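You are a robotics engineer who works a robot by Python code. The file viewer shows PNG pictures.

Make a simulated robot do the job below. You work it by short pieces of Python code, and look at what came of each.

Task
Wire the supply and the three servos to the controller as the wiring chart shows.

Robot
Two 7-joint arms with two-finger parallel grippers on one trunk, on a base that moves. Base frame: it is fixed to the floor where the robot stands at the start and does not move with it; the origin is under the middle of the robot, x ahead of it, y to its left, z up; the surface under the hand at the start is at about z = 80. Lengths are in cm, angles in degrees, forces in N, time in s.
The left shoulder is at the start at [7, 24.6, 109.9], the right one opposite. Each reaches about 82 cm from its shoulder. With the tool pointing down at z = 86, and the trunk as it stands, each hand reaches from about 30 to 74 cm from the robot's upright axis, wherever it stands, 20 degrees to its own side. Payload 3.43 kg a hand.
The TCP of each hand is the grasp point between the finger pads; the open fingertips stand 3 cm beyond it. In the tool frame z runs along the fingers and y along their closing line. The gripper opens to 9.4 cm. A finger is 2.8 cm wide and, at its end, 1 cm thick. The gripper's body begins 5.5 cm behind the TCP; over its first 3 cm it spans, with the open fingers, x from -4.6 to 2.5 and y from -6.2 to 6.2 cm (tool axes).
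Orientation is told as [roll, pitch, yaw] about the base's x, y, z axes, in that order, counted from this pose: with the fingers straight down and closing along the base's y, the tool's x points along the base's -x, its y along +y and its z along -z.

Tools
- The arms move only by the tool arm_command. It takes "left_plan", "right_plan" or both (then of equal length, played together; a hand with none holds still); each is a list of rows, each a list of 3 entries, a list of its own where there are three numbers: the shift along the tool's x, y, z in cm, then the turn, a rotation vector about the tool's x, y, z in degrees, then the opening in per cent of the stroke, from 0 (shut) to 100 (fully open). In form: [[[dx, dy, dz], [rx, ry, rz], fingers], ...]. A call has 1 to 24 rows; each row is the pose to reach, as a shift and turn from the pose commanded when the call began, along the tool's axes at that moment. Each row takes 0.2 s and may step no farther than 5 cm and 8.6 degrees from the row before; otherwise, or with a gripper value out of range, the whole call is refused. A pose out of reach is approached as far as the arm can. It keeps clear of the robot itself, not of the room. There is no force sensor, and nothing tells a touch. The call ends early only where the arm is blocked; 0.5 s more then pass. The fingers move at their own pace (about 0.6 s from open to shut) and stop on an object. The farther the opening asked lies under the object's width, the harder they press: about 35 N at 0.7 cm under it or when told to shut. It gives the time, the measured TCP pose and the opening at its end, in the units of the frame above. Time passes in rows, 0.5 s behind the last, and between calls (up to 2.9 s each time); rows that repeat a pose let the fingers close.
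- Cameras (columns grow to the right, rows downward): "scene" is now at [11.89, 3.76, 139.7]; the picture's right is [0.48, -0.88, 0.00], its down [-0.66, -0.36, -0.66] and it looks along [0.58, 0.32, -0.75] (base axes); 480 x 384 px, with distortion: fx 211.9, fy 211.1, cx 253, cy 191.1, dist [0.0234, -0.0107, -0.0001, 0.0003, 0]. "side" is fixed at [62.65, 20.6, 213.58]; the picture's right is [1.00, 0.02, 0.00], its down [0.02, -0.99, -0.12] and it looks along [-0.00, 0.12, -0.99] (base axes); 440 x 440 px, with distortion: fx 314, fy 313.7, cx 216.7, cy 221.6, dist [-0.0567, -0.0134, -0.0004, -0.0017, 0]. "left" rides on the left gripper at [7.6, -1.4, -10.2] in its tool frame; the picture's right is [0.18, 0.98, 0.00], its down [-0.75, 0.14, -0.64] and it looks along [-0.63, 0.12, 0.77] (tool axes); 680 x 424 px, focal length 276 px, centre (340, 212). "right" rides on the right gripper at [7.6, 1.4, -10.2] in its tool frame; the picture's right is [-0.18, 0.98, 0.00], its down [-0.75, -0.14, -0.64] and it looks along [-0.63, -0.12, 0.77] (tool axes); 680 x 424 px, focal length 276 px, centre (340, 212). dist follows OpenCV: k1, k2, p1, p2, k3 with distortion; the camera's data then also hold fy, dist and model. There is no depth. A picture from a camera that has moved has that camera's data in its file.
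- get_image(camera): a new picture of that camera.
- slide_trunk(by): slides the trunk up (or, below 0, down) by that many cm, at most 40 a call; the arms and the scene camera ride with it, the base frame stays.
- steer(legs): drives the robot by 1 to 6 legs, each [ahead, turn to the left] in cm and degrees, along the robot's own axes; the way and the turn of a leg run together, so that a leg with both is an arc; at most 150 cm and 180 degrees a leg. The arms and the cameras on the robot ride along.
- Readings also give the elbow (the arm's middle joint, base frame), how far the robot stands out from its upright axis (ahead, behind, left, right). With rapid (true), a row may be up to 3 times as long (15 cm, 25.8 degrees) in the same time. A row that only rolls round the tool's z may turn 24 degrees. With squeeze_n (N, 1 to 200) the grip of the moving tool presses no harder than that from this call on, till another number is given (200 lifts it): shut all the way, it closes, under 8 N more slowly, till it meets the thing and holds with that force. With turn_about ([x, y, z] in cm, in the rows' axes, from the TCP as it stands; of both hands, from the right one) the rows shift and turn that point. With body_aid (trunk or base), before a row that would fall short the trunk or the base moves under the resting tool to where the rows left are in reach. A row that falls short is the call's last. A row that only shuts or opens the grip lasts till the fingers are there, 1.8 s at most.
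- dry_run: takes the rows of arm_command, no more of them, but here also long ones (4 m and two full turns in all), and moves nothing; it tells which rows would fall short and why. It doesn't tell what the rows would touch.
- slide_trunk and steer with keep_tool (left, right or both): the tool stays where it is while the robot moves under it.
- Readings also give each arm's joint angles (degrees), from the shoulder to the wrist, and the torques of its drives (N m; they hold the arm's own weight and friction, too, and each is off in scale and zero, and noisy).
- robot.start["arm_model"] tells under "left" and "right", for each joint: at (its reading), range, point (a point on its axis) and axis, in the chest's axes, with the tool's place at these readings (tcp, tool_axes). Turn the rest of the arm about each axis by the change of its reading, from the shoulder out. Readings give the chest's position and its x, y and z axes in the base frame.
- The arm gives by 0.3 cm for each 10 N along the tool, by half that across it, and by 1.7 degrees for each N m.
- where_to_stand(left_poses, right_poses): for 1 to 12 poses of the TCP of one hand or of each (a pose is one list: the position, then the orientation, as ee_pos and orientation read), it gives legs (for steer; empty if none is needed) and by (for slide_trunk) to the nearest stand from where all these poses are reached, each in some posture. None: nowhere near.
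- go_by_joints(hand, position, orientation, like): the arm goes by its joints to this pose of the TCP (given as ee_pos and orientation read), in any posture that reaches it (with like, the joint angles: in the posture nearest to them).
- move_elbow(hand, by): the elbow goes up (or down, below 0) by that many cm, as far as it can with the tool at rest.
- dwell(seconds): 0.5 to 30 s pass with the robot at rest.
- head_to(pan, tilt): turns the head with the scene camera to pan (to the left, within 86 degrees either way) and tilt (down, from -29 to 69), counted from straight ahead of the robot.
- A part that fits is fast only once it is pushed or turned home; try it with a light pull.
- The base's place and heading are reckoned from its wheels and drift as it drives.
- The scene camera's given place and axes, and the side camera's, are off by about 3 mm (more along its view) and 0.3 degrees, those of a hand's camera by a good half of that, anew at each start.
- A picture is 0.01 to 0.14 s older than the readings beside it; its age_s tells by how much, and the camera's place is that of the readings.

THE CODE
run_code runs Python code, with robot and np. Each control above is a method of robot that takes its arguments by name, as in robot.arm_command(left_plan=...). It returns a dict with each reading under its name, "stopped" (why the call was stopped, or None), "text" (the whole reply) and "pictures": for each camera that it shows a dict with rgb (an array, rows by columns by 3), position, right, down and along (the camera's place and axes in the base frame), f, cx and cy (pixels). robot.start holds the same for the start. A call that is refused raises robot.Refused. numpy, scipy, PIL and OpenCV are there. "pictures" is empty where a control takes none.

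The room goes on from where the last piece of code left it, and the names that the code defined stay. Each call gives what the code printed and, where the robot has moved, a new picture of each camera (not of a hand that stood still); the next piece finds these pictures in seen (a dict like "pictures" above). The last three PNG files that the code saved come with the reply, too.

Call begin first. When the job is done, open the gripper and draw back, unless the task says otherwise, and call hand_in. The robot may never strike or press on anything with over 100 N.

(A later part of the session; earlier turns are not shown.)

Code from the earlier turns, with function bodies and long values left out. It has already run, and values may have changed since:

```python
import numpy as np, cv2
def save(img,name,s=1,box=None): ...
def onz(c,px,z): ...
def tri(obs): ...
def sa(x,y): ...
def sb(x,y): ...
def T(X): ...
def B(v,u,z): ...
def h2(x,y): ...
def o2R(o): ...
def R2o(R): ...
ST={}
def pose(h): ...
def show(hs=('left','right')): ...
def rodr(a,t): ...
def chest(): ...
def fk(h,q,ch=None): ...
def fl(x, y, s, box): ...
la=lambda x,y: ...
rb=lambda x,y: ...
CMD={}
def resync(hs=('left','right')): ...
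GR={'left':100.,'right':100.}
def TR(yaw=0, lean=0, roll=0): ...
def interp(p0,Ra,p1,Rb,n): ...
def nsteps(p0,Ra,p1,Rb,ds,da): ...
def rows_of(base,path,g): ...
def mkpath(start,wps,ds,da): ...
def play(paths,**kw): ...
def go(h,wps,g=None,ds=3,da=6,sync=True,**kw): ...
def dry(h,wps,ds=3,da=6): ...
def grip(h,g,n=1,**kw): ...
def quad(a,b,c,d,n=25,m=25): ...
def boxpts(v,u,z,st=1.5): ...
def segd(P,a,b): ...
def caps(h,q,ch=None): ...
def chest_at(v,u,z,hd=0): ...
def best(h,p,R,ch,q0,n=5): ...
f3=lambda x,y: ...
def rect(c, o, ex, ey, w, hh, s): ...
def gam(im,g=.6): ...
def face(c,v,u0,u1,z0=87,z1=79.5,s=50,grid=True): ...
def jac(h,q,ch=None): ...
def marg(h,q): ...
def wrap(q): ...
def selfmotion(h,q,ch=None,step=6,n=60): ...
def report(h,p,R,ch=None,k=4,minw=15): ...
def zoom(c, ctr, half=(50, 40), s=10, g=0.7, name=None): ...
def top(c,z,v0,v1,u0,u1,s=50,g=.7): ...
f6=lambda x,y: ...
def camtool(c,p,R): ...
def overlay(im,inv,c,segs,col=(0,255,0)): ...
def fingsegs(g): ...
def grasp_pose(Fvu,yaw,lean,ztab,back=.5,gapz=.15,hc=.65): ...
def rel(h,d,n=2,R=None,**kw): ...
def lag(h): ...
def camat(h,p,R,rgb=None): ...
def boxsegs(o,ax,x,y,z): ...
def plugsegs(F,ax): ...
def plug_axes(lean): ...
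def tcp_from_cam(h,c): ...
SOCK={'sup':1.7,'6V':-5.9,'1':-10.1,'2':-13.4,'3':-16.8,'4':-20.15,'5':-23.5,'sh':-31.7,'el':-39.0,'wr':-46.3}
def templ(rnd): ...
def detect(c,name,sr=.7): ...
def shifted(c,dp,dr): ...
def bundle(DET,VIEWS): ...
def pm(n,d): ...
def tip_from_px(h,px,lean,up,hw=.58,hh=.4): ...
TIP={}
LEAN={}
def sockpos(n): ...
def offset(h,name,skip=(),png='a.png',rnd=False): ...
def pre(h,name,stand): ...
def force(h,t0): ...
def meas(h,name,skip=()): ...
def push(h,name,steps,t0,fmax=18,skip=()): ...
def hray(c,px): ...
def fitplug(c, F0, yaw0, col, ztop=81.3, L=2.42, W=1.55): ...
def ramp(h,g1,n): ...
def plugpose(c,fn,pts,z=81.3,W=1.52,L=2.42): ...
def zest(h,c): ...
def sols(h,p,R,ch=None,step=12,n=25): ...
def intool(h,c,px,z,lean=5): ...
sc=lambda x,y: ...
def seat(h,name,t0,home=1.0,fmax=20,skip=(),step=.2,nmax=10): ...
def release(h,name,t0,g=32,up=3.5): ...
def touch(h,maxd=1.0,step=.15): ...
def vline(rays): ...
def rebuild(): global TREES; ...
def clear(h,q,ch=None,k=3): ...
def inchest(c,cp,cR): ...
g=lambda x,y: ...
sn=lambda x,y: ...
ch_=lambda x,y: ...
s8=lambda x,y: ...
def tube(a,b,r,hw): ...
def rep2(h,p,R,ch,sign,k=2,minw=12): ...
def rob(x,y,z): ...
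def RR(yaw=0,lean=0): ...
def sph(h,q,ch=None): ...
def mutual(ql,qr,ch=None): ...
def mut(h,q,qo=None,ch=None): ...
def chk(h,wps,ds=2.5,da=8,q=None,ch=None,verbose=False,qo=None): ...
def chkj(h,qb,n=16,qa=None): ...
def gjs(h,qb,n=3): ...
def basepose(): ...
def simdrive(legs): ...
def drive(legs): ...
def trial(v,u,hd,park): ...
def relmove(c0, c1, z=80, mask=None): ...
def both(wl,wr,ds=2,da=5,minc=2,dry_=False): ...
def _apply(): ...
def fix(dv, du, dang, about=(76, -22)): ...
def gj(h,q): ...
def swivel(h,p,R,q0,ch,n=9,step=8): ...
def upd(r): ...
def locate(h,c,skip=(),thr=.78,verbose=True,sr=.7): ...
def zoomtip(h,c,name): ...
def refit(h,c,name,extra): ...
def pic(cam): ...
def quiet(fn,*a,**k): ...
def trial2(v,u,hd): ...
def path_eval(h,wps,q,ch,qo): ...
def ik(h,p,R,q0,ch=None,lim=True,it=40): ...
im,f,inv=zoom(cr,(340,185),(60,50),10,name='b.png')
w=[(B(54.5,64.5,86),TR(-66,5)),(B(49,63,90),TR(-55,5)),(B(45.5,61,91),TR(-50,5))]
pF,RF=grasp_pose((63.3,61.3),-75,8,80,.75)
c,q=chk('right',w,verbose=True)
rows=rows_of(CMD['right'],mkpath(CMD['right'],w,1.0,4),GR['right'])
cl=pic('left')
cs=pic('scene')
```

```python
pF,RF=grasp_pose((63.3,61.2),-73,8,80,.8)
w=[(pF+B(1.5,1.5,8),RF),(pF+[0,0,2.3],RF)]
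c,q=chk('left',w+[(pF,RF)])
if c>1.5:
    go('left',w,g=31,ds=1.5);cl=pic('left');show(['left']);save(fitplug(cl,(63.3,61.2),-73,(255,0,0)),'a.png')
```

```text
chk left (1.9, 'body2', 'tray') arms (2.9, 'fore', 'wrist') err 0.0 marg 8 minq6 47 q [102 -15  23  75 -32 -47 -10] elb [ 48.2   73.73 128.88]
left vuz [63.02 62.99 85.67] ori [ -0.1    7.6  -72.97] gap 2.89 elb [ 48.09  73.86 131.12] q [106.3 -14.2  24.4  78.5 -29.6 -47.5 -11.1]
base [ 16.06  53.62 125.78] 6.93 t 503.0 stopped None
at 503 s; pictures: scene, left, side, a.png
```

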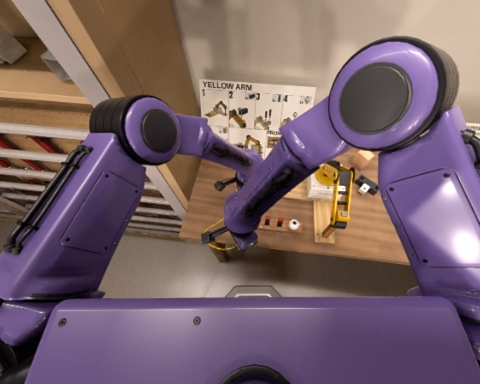

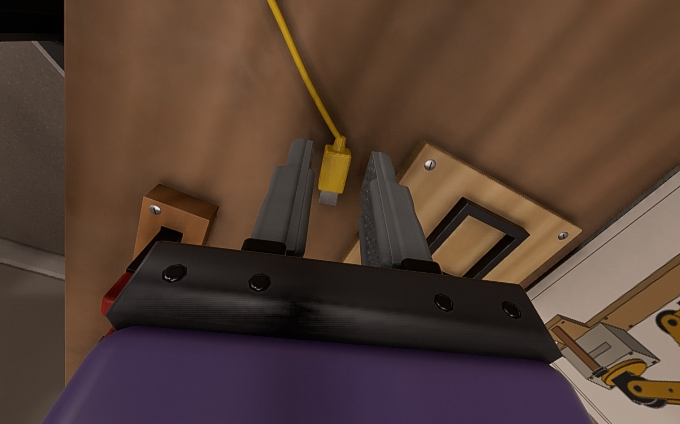

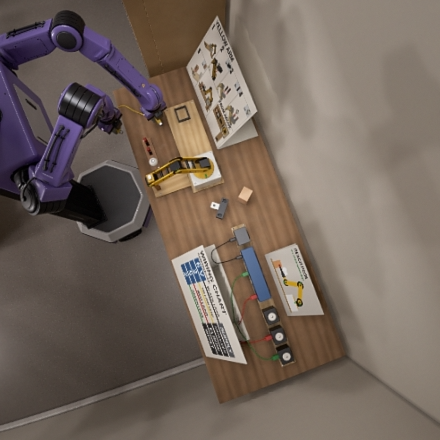

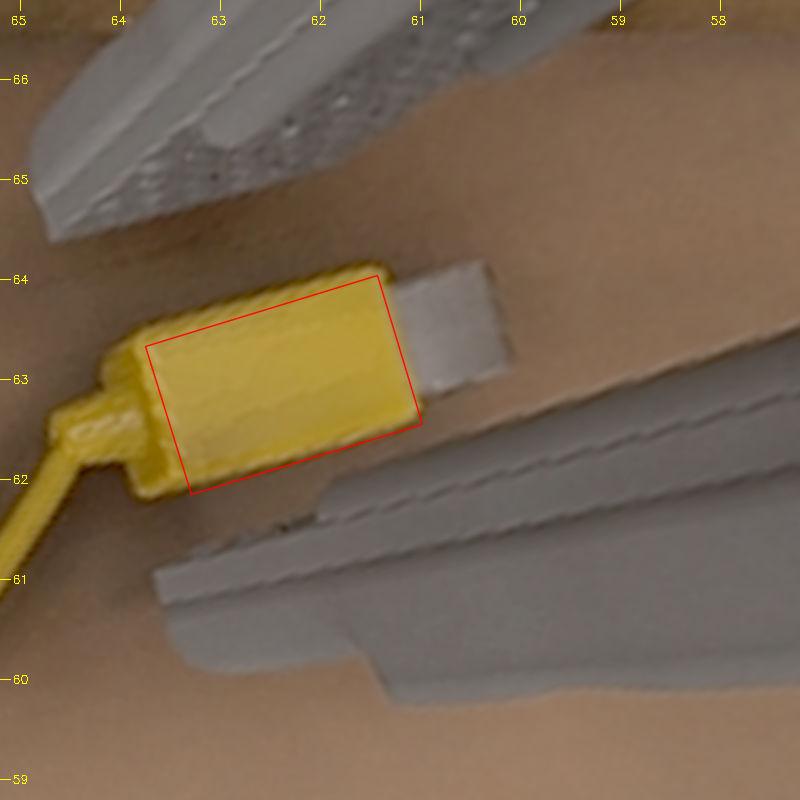

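```python
pF,RF=grasp_pose((63.38,61.17),-73,8,80,.8,gapz=.17)
go('left',[(pF+[0,0,1.2],RF),(pF+[0,0,.25],RF)],ds=.7,sync=False)
cl=pic('left');pc=tcp_from_cam('left',cl)[0];d=pF-pc;d[2]=0;print(T(d),zest('left',cl));rel('left',T(d),n=1)
ramp('left',25,2)
touch('left',.9,.1);cl=pic('left');im,f,inv=zoom(cl,(340,185),(60,50),10,name='a.png');show(['left'])
```

```text
[-0.32 -0.08  0.  ] [83.52 83.56 83.61]
cmd 83.49 [83.49 83.54 83.53] 0.03 Fz 0.3
cmd 83.39 [83.47 83.43 83.4 ] 0.05 Fz -0.1
cmd 83.29 [83.24 83.3  83.28] -0.01 Fz -0.5
cmd 83.19 [83.11 83.18 83.18] -0.03 Fz -0.0
cmd 83.09 [83.11 83.2  83.22] 0.09 Fz -1.9
cmd 82.99 [83.11 83.16 83.21] 0.17 Fz -3.9
cmd 82.89 [83.11 83.16 83.21] 0.27 Fz -7.1
left vuz [62.81 62.81 83.11] ori [  0.1    7.5  -72.97] gap 2.31 elb [ 48.29  74.37 128.59] q [102.  -13.6  24.9  75.8 -33.9 -47.5  -8.9]
base [ 16.06  53.62 125.38] 6.93 t 509.0 stopped None
at 509 s; pictures: scene, left, side, a.png
```

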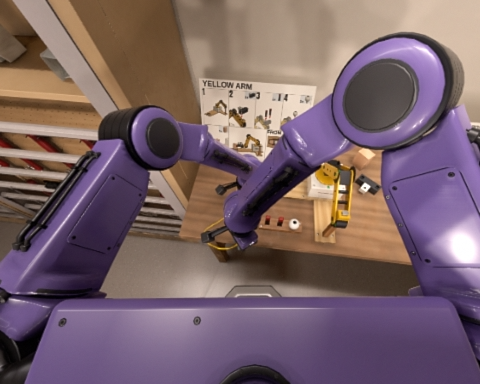

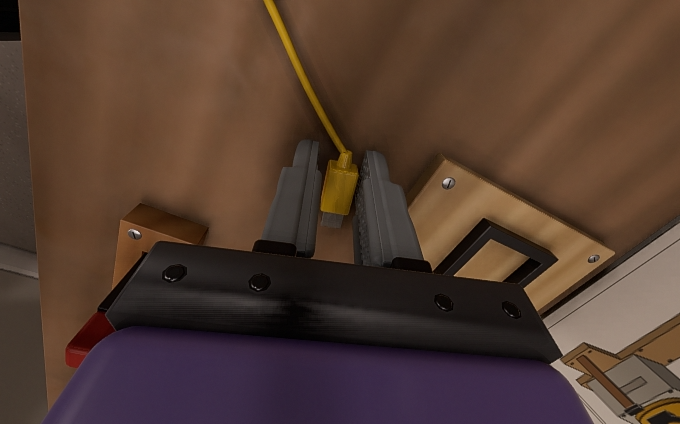

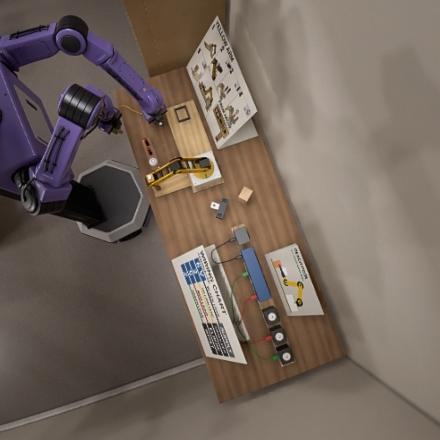

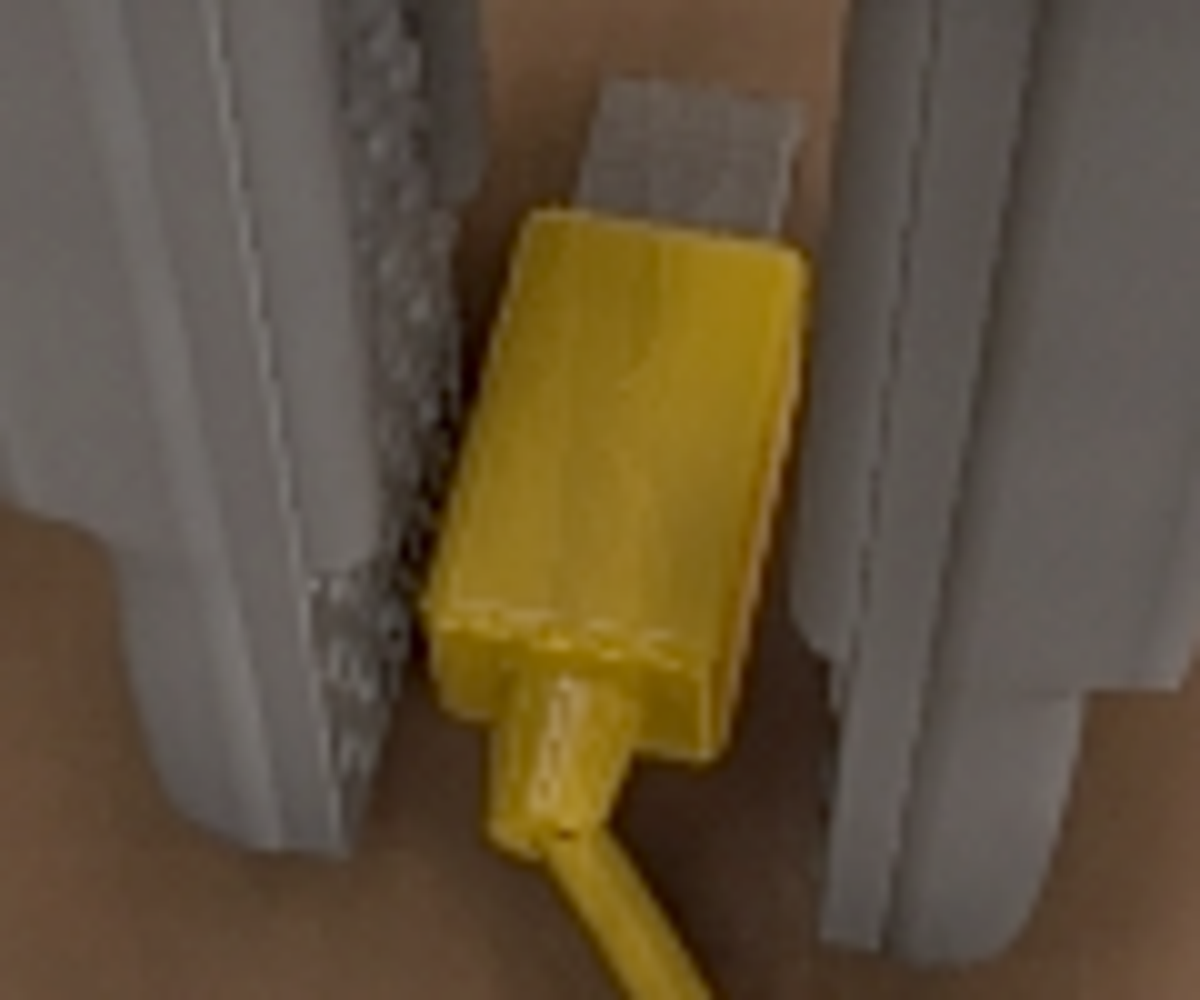

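```python
t=tip_from_px('left',f(607,74),7.5,-2.07);print(t)
a=np.array([np.cos(np.radians(-73)),np.sin(np.radians(-73)),0]);n_=np.array([-a[1],a[0],0])
rel('left',(0,0,.3),n=1);rel('left',a*(t[0]-2.8)+n_*t[1]+[0,0,.1],n=2)
cl=pic('left');print(zest('left',cl),CMD['left'][0][2])
ramp('left',14,4);grip('left',0,2)
cl=pic('left');print(zest('left',cl));show(['left']);im,f,inv=zoom(cl,(340,185),(60,50),10,name='b.png')
Rm=tcp_from_cam('left',cl)[1];print('lean by cam',np.degrees(np.arcsin(-Rm[2,0])),np.degrees(np.arcsin(-pose('left')[1][2,0])),np.degrees(np.arcsin(-fk('left',ST['left_joint angles'])[1][2,0])))
```

```text
[ 2.87  0.12 -2.47]
[83.27 83.31 83.32] 83.28564654756883
[83.28 83.31 83.32]
left vuz [62.94 62.83 83.28] ori [ -0.1    7.6  -73.07] gap 1.5 elb [ 48.44  74.11 128.7 ] q [102.1 -13.6  25.1  75.7 -33.5 -47.9  -9.1]
base [ 16.06  53.62 125.38] 6.93 t 511.9 stopped None
lean by cam -7.594601755616961 -7.599999999999998 -7.616995128661136
at 512 s; pictures: scene, left, side, b.png
```

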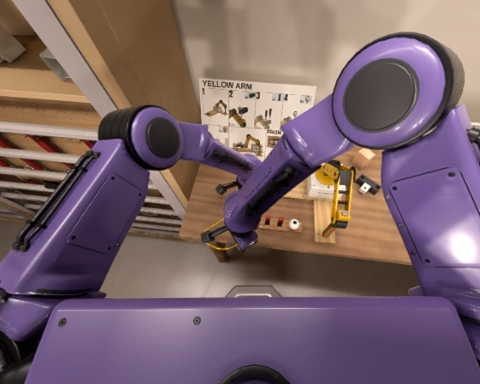

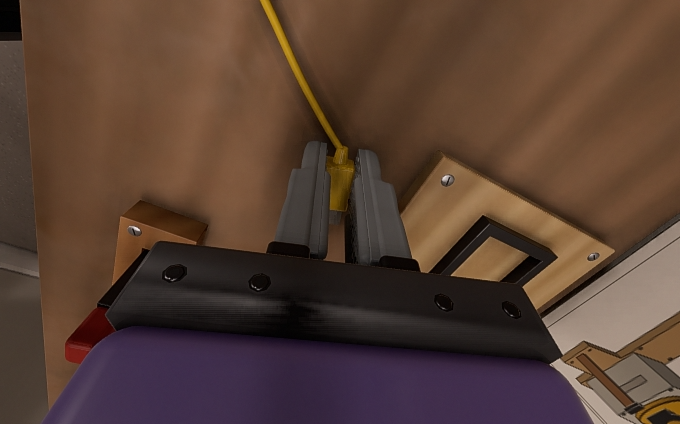

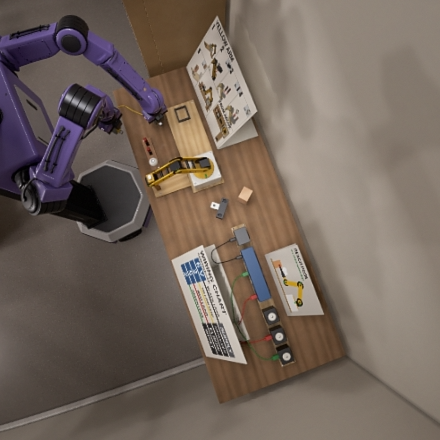

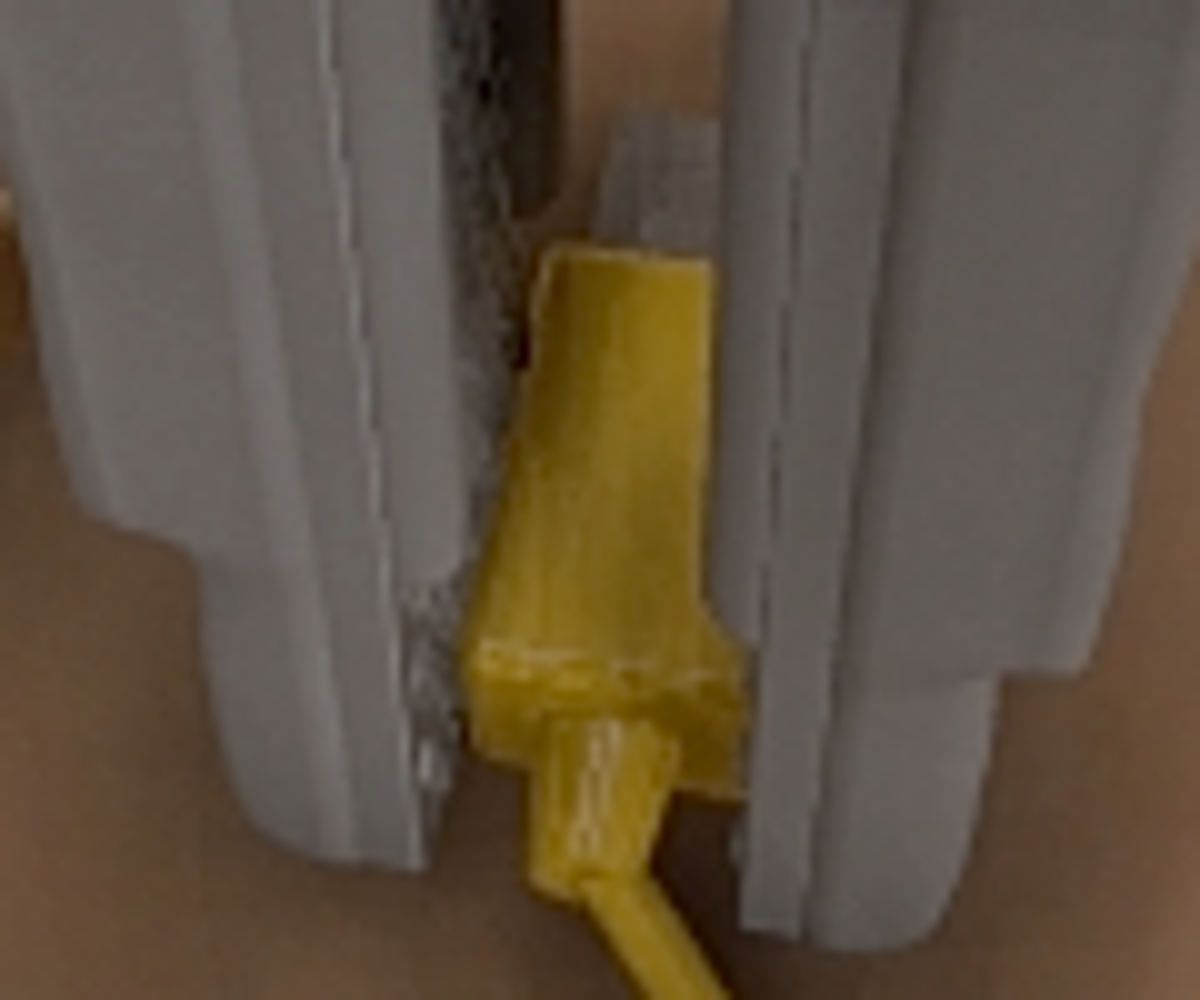

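```python
LEAN['left']=7.6;TIP['left']=tip_from_px('left',f(621,107),7.6,-2.21);print(TIP)
wl=[(B(63.5,63.5,89),TR(-68,6)),(B(64,67,97),TR(-45,3)),(B(63,69.3,104),TR(-15,0)),(rob(47,10,108),RR(5,0))]
wr=[(B(45.5,58,93.5),TR(-50,5)),(B(48,54,99),TR(-42,3)),(B(56,49.5,105),TR(-20,0)),(rob(47,-11,108),RR(-5,0))]
ok=both(wl,wr,dry_=True,minc=1.5)
```

```text
{'right': array([ 2.95, -0.06, -2.53]), 'left': array([ 2.75,  0.01, -2.61])}
both (3.4, 'body2', 'tray', 'left') arms (4.0, 'fore', 'wrist') err 0.0 marg {'left': 11, 'right': 7} minq6 {'left': 48, 'right': 25} span 19.2 21.0
   left [149  -4  21 106   3 -52  47] elb [ 37.14  77.8  148.7 ]
   right [130  26  47 106 -38 -74  84] elb [ 48.88  21.65 141.04]
at 512 s; pictures: none, as the robot has not moved
```

```python
if both(wl,wr,minc=1.5,ds=1.5,da=4):
    show();cs=pic('scene');save(cs['rgb'],'b.png',2.5)
```

```text
both (3.0, 'body2', 'tray', 'left') arms (3.7, 'fore', 'wrist') err 0.01 marg {'left': 11, 'right': 6} minq6 {'left': 48, 'right': 25} span 19.2 21.0
   left [149  -4  21 106   3 -52  47] elb [ 37.14  77.8  148.7 ]
   right [130  26  47 106 -38 -74  84] elb [ 48.87  21.66 141.05]
left vuz [ 61.18  68.96 107.96] ori [ 0.2   0.   11.73] gap 1.49 elb [ 37.34  78.51 148.58] q [148.4  -3.3  22.3 105.9   0.5 -51.5  48.6]
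right vuz [ 63.78  48.26 107.9 ] ori [0.   0.   1.83] gap 1.49 elb [ 49.08  21.98 141.41] q [129.7  26.1  46.5 106.4 -38.4 -72.6  83.7]
base [ 16.06  53.62 125.76] 6.93 t 518.0 stopped None
at 518 s; pictures: scene, right, left, side, b.png
```

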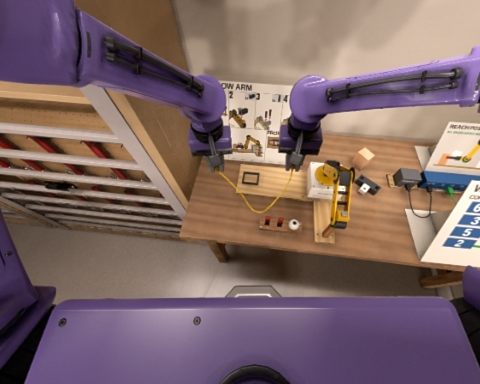

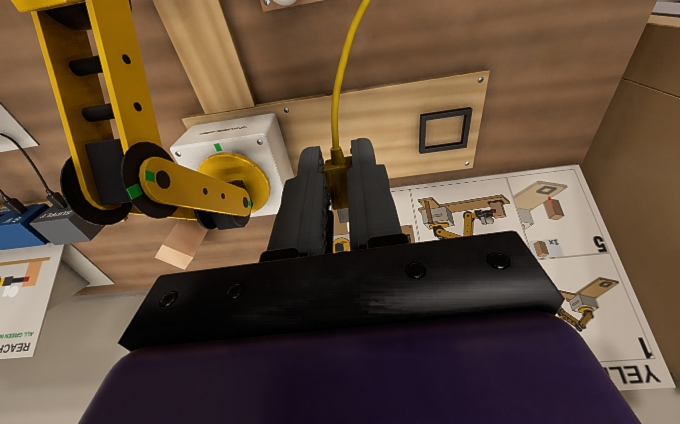

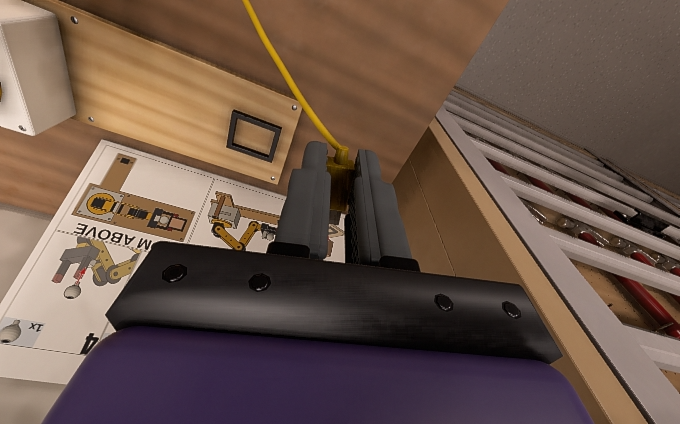

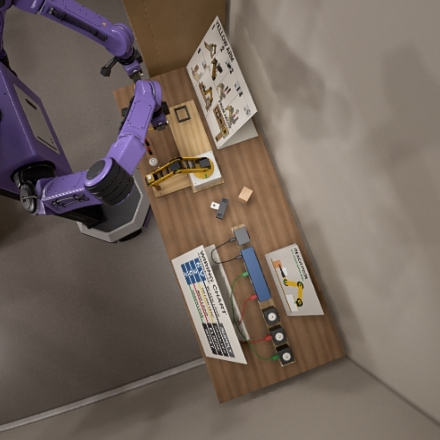

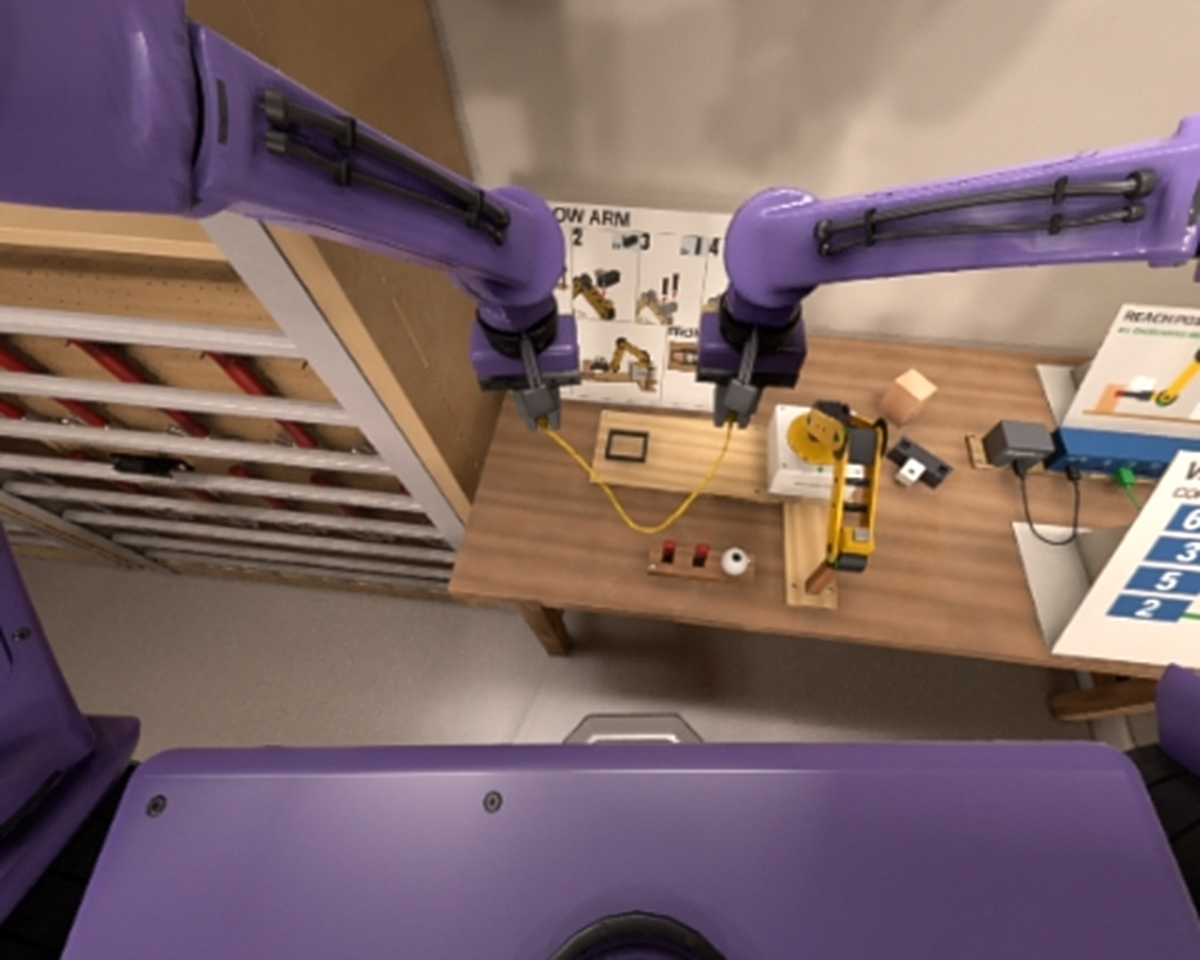

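```python
drive([[-12,0]])
r=upd(robot.move_elbow(hand='right',by=9));resync();show(['right'])
v,u,hd=basepose();drive([[0,90-hd]])
v,u,hd=basepose();drive([[-(u+13),0],[0,-hd]])
show();cs=pic('scene');save(cs['rgb'],'b.png',2.5)
```

```text
drive (8.9, 'body2', 'cupb', 'left') base 20.7 end [ 4.1 52.2  6.9]
base [ 3.8  52.2   6.93] None
right vuz [ 52.01  46.91 107.83] ori [-0.1   0.2   1.63] gap 1.49 elb [ 31.09  32.65 149.03] q [148.1  -1.5  21.1 106.2  -0.3 -51.7  47.8]
base [  3.81  52.21 125.86] 6.93 t 521.1 stopped None
drive (11.5, 'wrist', 'cupb', 'right') base 29.9 end [ 3.8 52.2 90. ]
base [ 3.74 52.2  89.33] None
drive (8.6, 'body2', 'chart', 'right') base 19.0 end [  3. -13.   0.]
base [  3.44 -13.98  -1.47] None
left vuz [ 50.29  -5.44 107.76] ori [ 0.2  -0.1   3.23] gap 1.49 elb [ 28.42   7.02 148.78] q [148.3  -3.4  22.3 105.9   0.5 -51.4  48.6]
right vuz [ 50.08 -26.22 107.99] ori [-0.1   0.3  -6.57] gap 1.49 elb [ 27.61 -37.33 148.96] q [148.   -1.5  21.2 106.1  -0.4 -51.8  47.9]
base [  3.44 -13.98 125.91] -1.4699999999999989 t 532.9 stopped None
at 533 s; pictures: scene, right, left, side, b.png
```

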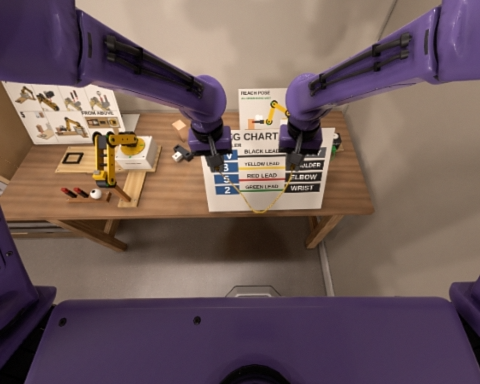

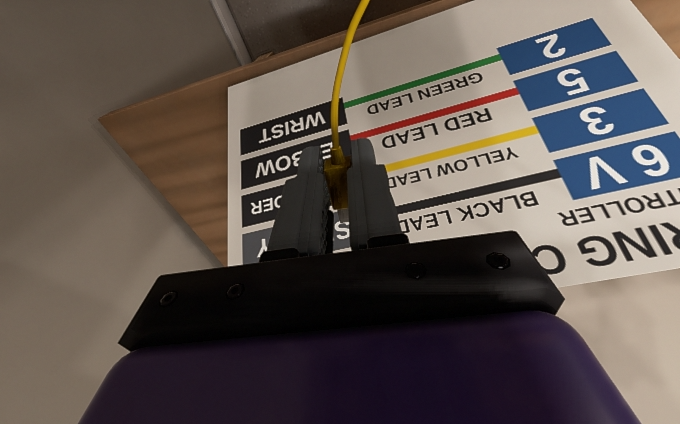

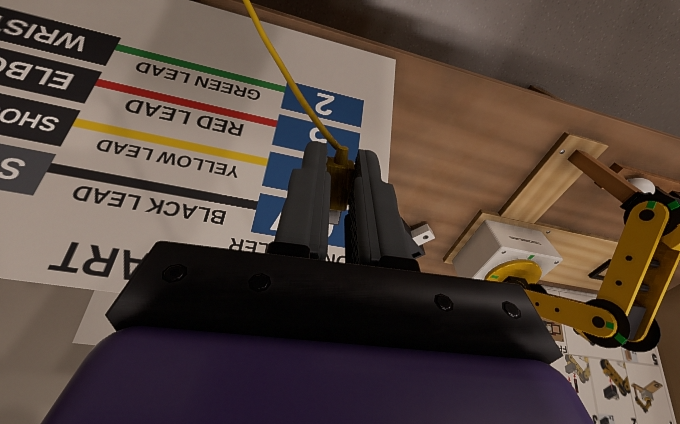

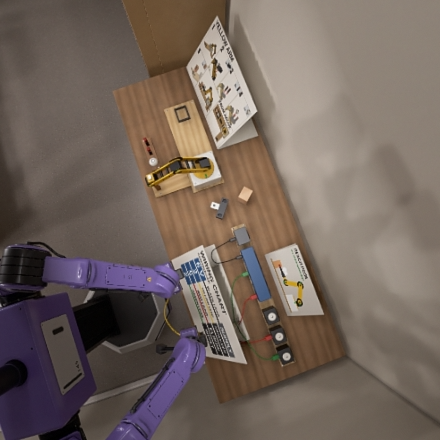

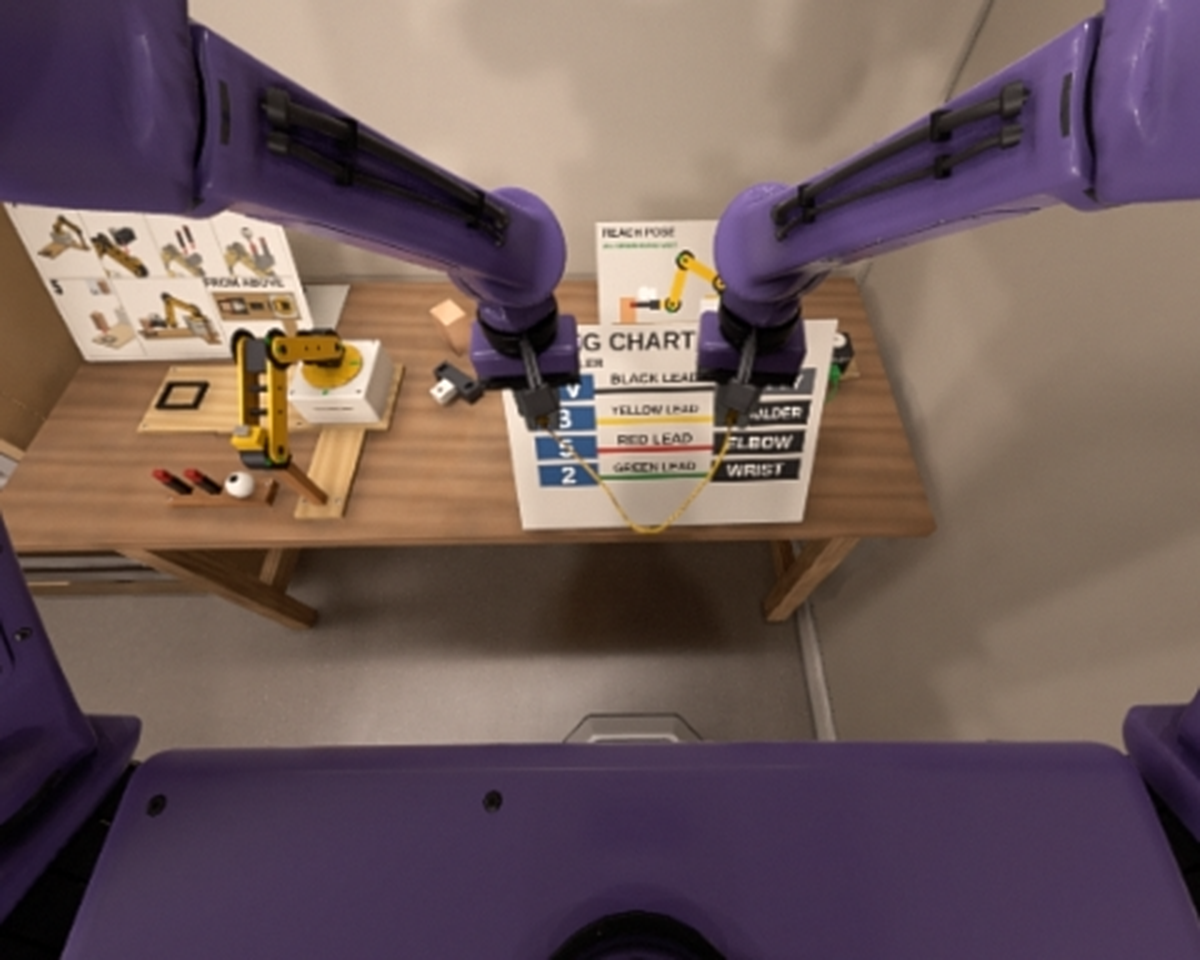

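```python
ref={'tabFR':((936,530),80,(47.09,-59.45)),'BL':((524,529),82,(48.28,2.97)),'BR':((802,521),82,(48.39,-38.87)),'TR':((837,319),108,(63.06,-38.75))}
O=[];Rf=[]
for nm,(px,z,r_) in ref.items():
    X=T(onz(cs,((px[0]+.5)/2.5-.5,(px[1]+.5)/2.5-.5),z));print(nm,X,X[:2]-r_);O.append(X[:2]);Rf.append(r_)
e1=T(onz(cs,((100+.5)/2.5-.5,(543+.5)/2.5-.5),80));e2=T(onz(cs,((560+.5)/2.5-.5,(537+.5)/2.5-.5),80));print(e1,e2)
O=np.array(O);Rf=np.array(Rf);d=(O-Rf).mean(0);sl=np.polyfit(Rf[:,1],(O-Rf)[:,0],1)[0];print(d,np.degrees(sl),Rf.mean(0))
```

```text
tabFR [ 47.56 -61.35  80.  ] [ 0.47 -1.9 ]
BL [48.38  1.02 82.  ] [ 0.1  -1.95]
BR [ 48.64 -40.62  82.  ] [ 0.25 -1.75]
TR [ 63.46 -40.39 108.  ] [ 0.4  -1.64]
[48.73 64.43 80.  ] [47.83 -4.12 80.  ]
[ 0.31 -1.81] -0.3305393786384099 [ 51.7  -33.52]
at 533 s; pictures: none, as the robot has not moved
```

```python
fix(-.1,-2.0,-.5,about=(51.7,-33.5));print(basepose())
if both([(rob(54,0,123),RR(12,0))],[(rob(54,-25,123),RR(-12,0))]):
    r=upd(robot.move_elbow(hand='left',by=-2.5));resync()
    show();cs=pic('scene');sd=pic('side')
    save(cs['rgb'],'a.png',4,(170,70,420,260));save(sd['rgb'],'b.png',5,(110,220,280,400))
```

```text
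[  3.36 -12.4   -0.97]
both (9.5, 'elbow', 'rwall', 'right') arms (6.9, 'body1', 'body1') err 0.0 marg {'left': 11, 'right': 15} minq6 {'left': 54, 'right': 54} span 21.2 25.0
   left [144 -12  28  67  20 -91  70] elb [ 29.     4.19 147.04]
   right [154  12  11  86   8 -84  47] elb [ 24.62 -42.9  150.33]
left vuz [ 57.3  -13.45 123.14] ori [ 0.2   0.1  11.03] gap 1.49 elb [ 32.35   9.07 145.05] q [135.   -1.2  47.4  66.1  -1.7 -97.2  85.2]
right vuz [ 56.74 -38.47 122.76] ori [  0.2    0.2  -12.77] gap 1.49 elb [ 24.6  -42.57 150.3 ] q [154.3  11.6  10.3  86.2   8.6 -83.7  45.8]
base [  3.36 -12.39 125.89] -0.870000000000001 t 536.9 stopped None
at 537 s; pictures: scene, right, left, side, a.png, b.png
```

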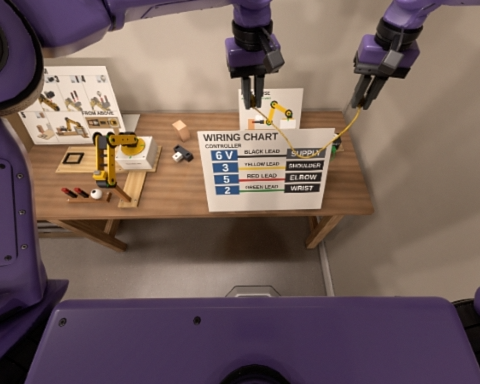

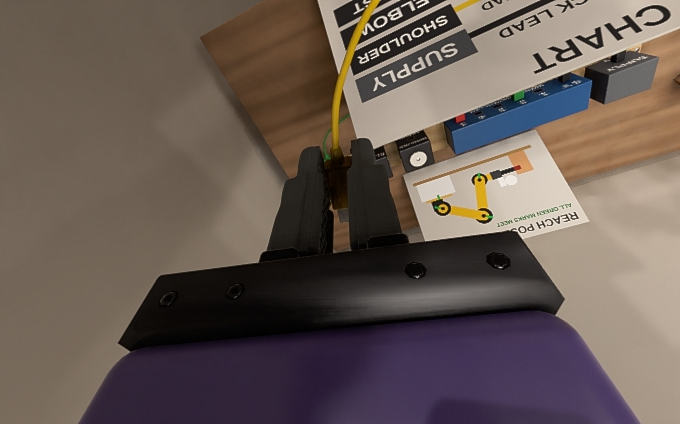

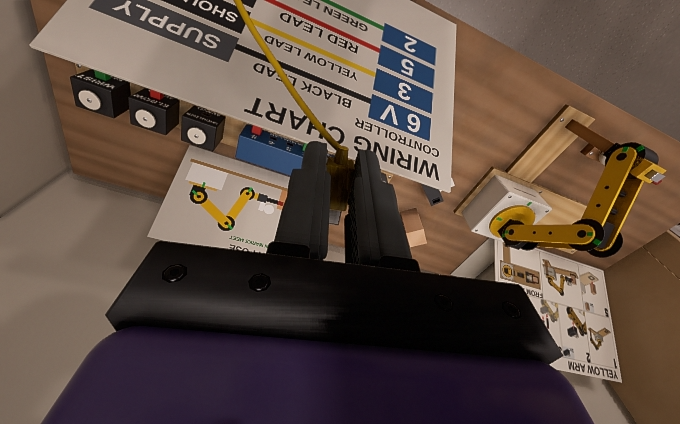

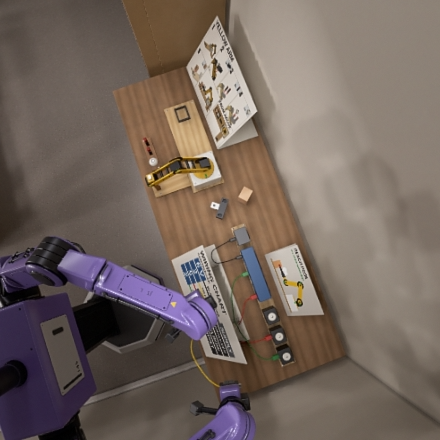

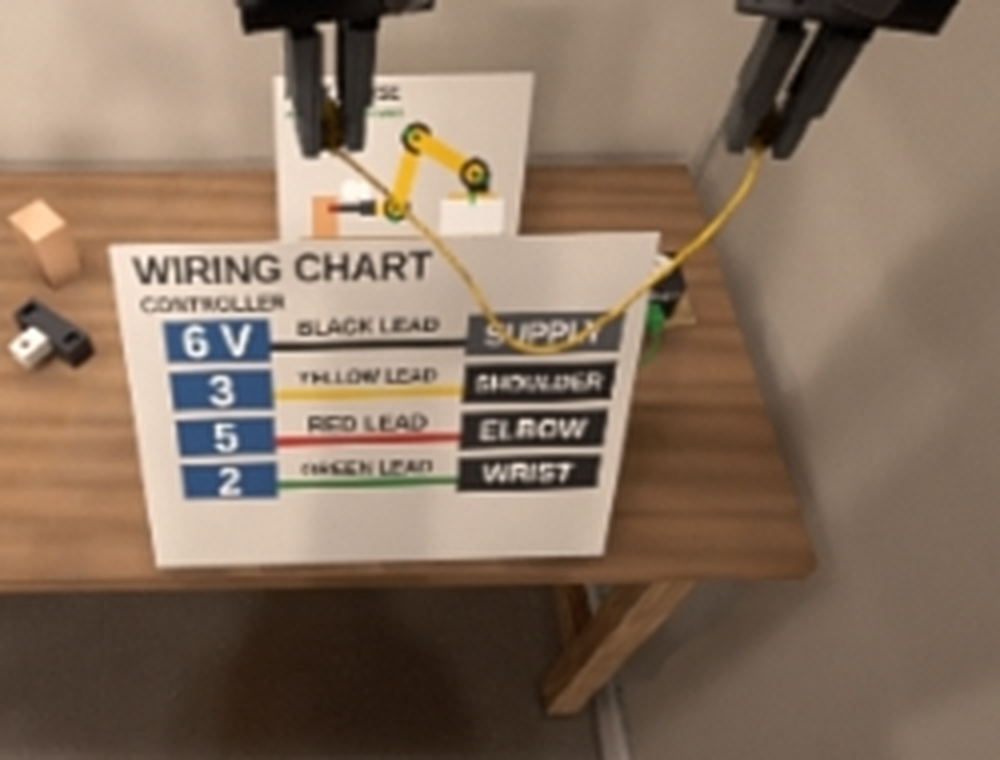

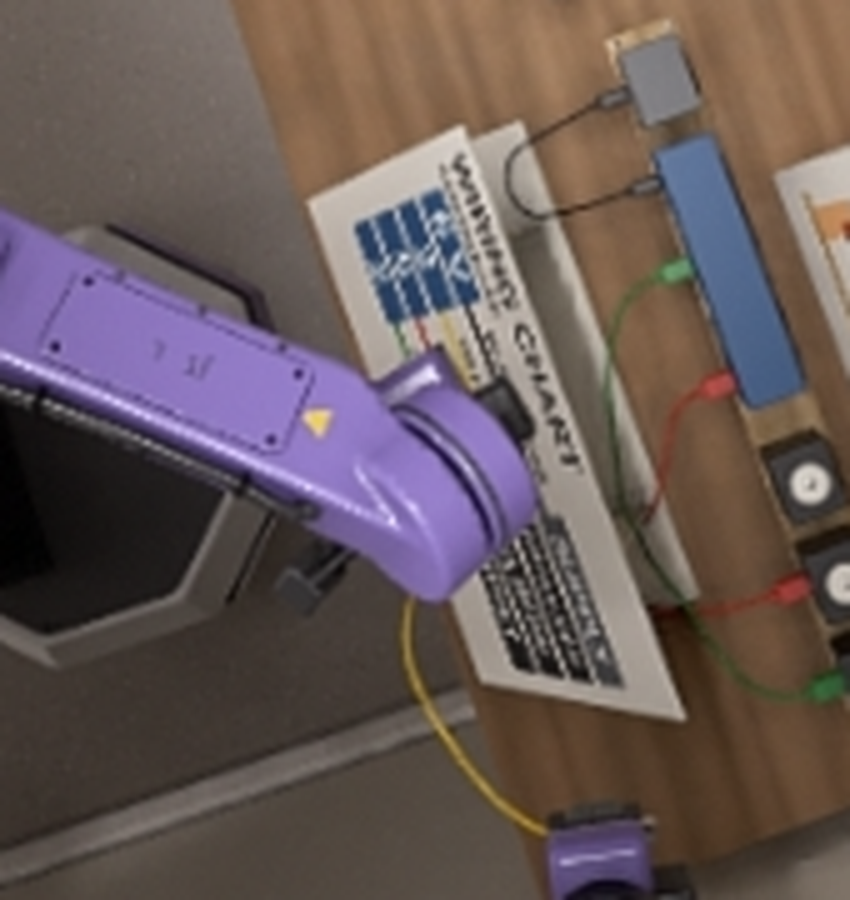

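```python
X,res=tri([(cs,(305.8,158)),(sd,(192,353))]);print(T(X),res)
if X[2]>110.5:
    v,u,hd=basepose();drive([[33.7-v,-hd]]);show()
    wl=[(B(82,-13.5,111),TR(8,4)),(B(78.5,-15,99),TR(4,7.6))];wr=[(B(82,-38,111),TR(-8,3)),(B(78.5,-38,99),TR(-4,5))]
    if both(wl,wr):
        show();cl=pic('left');cr=pic('right')
        a=top(cl,83.86,71,80,4,-26,40);b=top(cr,83.86,71,80,-22,-52,40)
        for im,u0,ns in((a,4,('5','2','6V')),(b,-22,('5','el','wr'))):
            for n in ns:
                X=T(sockpos(n));cv2.drawMarker(im,(int((u0-X[1])*40),int((80-X[0])*40)),(0,255,255),cv2.MARKER_CROSS,20,1)
        save(np.vstack([a,b]),'a.png')
```

```text
[ 48.71 -27.44 112.29] [0.7877864624280096, 0.7877864624280163]
drive (8.9, 'body2', 'bwall', 'left') base 18.8 end [ 33.7 -12.6  -0. ]
base [ 33.42 -12.89   0.23] None
left vuz [ 87.29 -13.02 123.23] ori [ 0.2  -0.1  11.93] gap 1.49 elb [ 62.48   9.06 145.18] q [135.1  -1.2  47.4  66.1  -1.6 -97.1  85.1]
right vuz [ 87.3  -38.15 123.03] ori [  0.2    0.   -11.97] gap 1.49 elb [ 55.39 -42.69 150.26] q [154.4  11.6  10.3  86.3   8.6 -83.6  45.8]
base [ 33.42 -12.89 125.9 ] 0.23000000000000043 t 539.2 stopped None
both (5.8, 'cam', 'chart', 'right') arms (8.9, 'body1', 'body1') err 0.0 marg {'left': 19, 'right': 16} minq6 {'left': 62, 'right': 42} span 23.0 25.0
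   left [119  -4  42  87 -22 -62  77] elb [ 66.37   7.76 137.92]
   right [138  13   6 110 -13 -42  32] elb [ 61.15 -43.6  145.06]
left vuz [ 78.71 -14.99  98.95] ori [0.3  7.6  4.13] gap 1.49 elb [ 66.93   7.33 137.8 ] q [119.   -4.   42.1  87.3 -22.  -62.2  77.4]
right vuz [ 78.63 -37.89  98.89] ori [-0.2   5.   -3.87] gap 1.49 elb [ 61.54 -43.07 144.98] q [138.4  12.2   6.3 110.4 -12.7 -41.5  31.8]
base [ 33.42 -12.89 125.86] 0.23000000000000043 t 542.8 stopped None
at 543 s; pictures: scene, right, left, side, a.png
```

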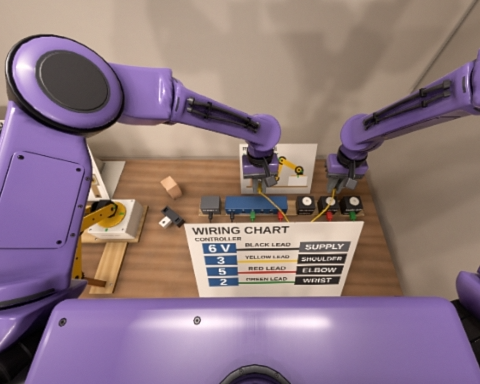

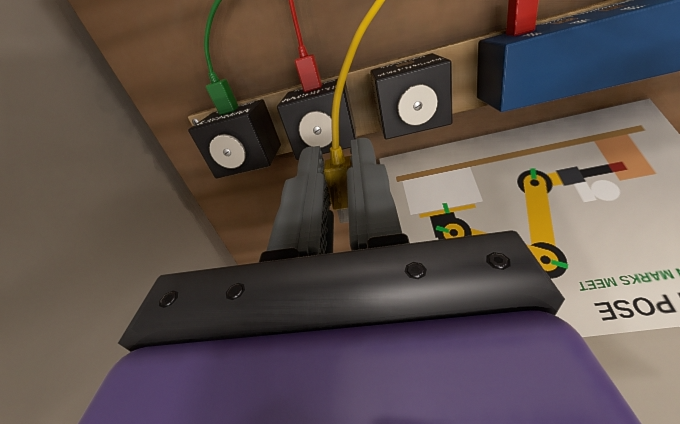

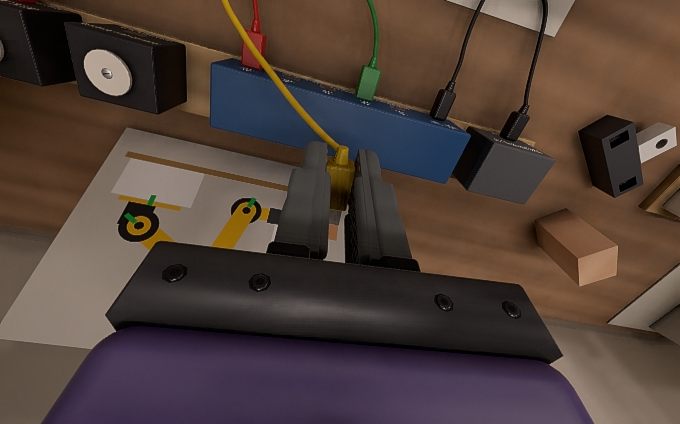

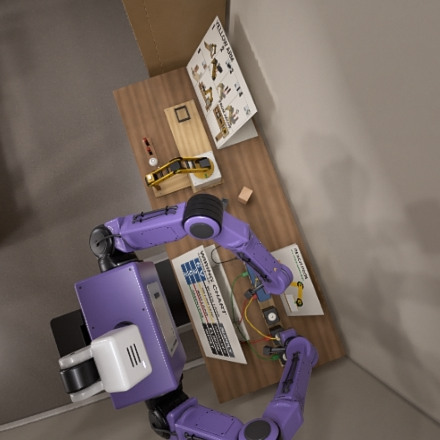

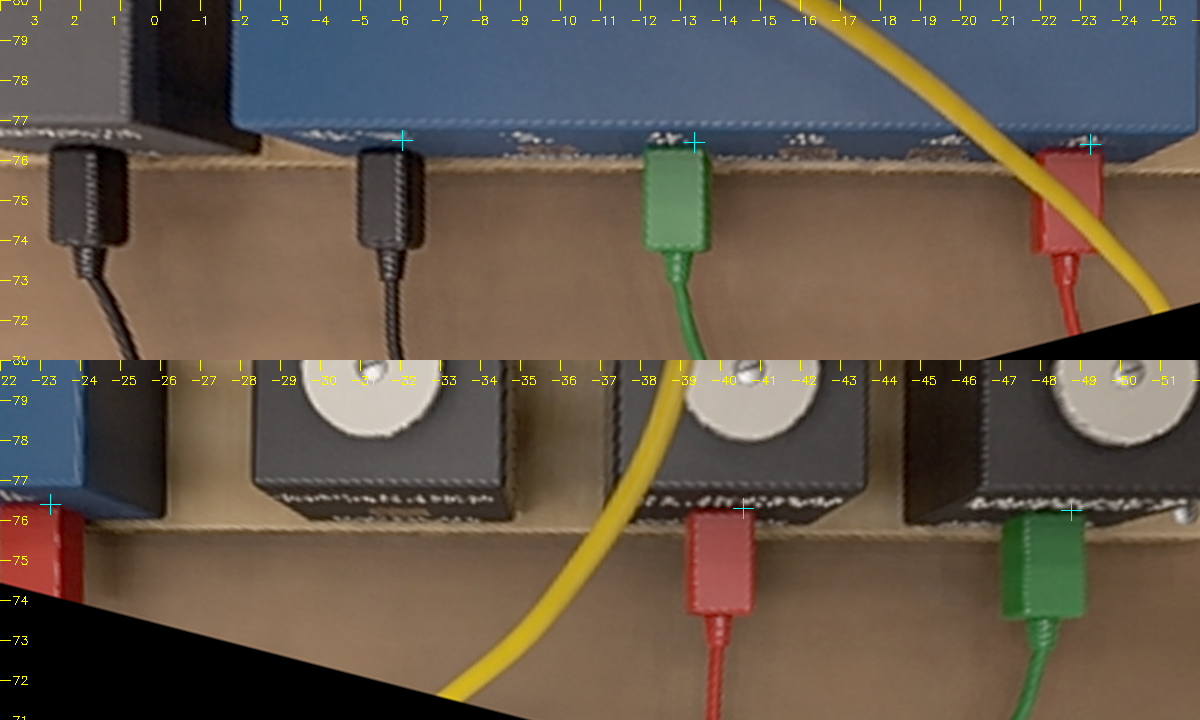

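```python
fix(0,.52,.1)
pl,Rl=pre('left','3',1.0);pr,Rr=pre('right','sh',1.0);print(T(pl),T(pr))
wl=[(B(76,-16.2,93.5),Rl),(pl+B(0,0,4.5),Rl),(pl+B(0,0,1.8),Rl)];wr=[(B(76,-36.5,93.5),Rr),(pr+B(0,-3,4.5),Rr),(pr+B(0,-3,1.8),Rr)]
if both(wl,wr,ds=1.2,minc=1.2):
    show();cl=pic('left');cr=pic('right')
    save(np.hstack([gam(cl['rgb'][::-1,::-1].copy(),.7),gam(cr['rgb'][::-1,::-1].copy(),.7)]),'a.png',1.3)
    for h,c in(('left',cl),('right',cr)):
        for n in SOCK:
            d=detect(c,n)
            if d and d[1]>.5:print(h,n,round(d[1],2),d[2]-T(sockpos(n)))
```

```text
[ 72.67 -16.65  85.85] [ 72.38 -32.29  85.77]
both (2.1, 'cam', 'chart', 'right') arms (4.5, 'body1', 'body1') err 0.0 marg {'left': 10, 'right': 26} minq6 {'left': 45, 'right': 17} span 18.6 22.5
   left [109 -13  36  90 -34 -45  78] elb [ 67.7    3.16 132.54]
   right [123   3   6 115 -22 -17  31] elb [ 66.4  -39.02 138.98]
left vuz [ 72.66 -16.62  87.59] ori [-0.6   7.7  -0.17] gap 1.49 elb [ 67.83   2.77 132.69] q [108.5 -13.   35.3  89.5 -33.  -43.8  76.8]
right vuz [ 72.28 -35.3   87.61] ori [ 0.1   5.3  -0.67] gap 1.49 elb [ 66.5  -38.83 138.99] q [122.1   2.4   5.8 114.3 -20.2 -16.7  30. ]
base [ 33.43 -13.34 126.14] 0.13000000000000256 t 546.1 stopped None
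left 1 0.9 [ 0.    0.01 -0.02]
left sh 0.85 [ 0.   -0.4  -0.21]
right 3 0.82 [ 0.   -0.01 -0.08]
right 4 0.9 [-0.   0.  -0.1]
at 546 s; pictures: scene, right, left, side, a.png
```

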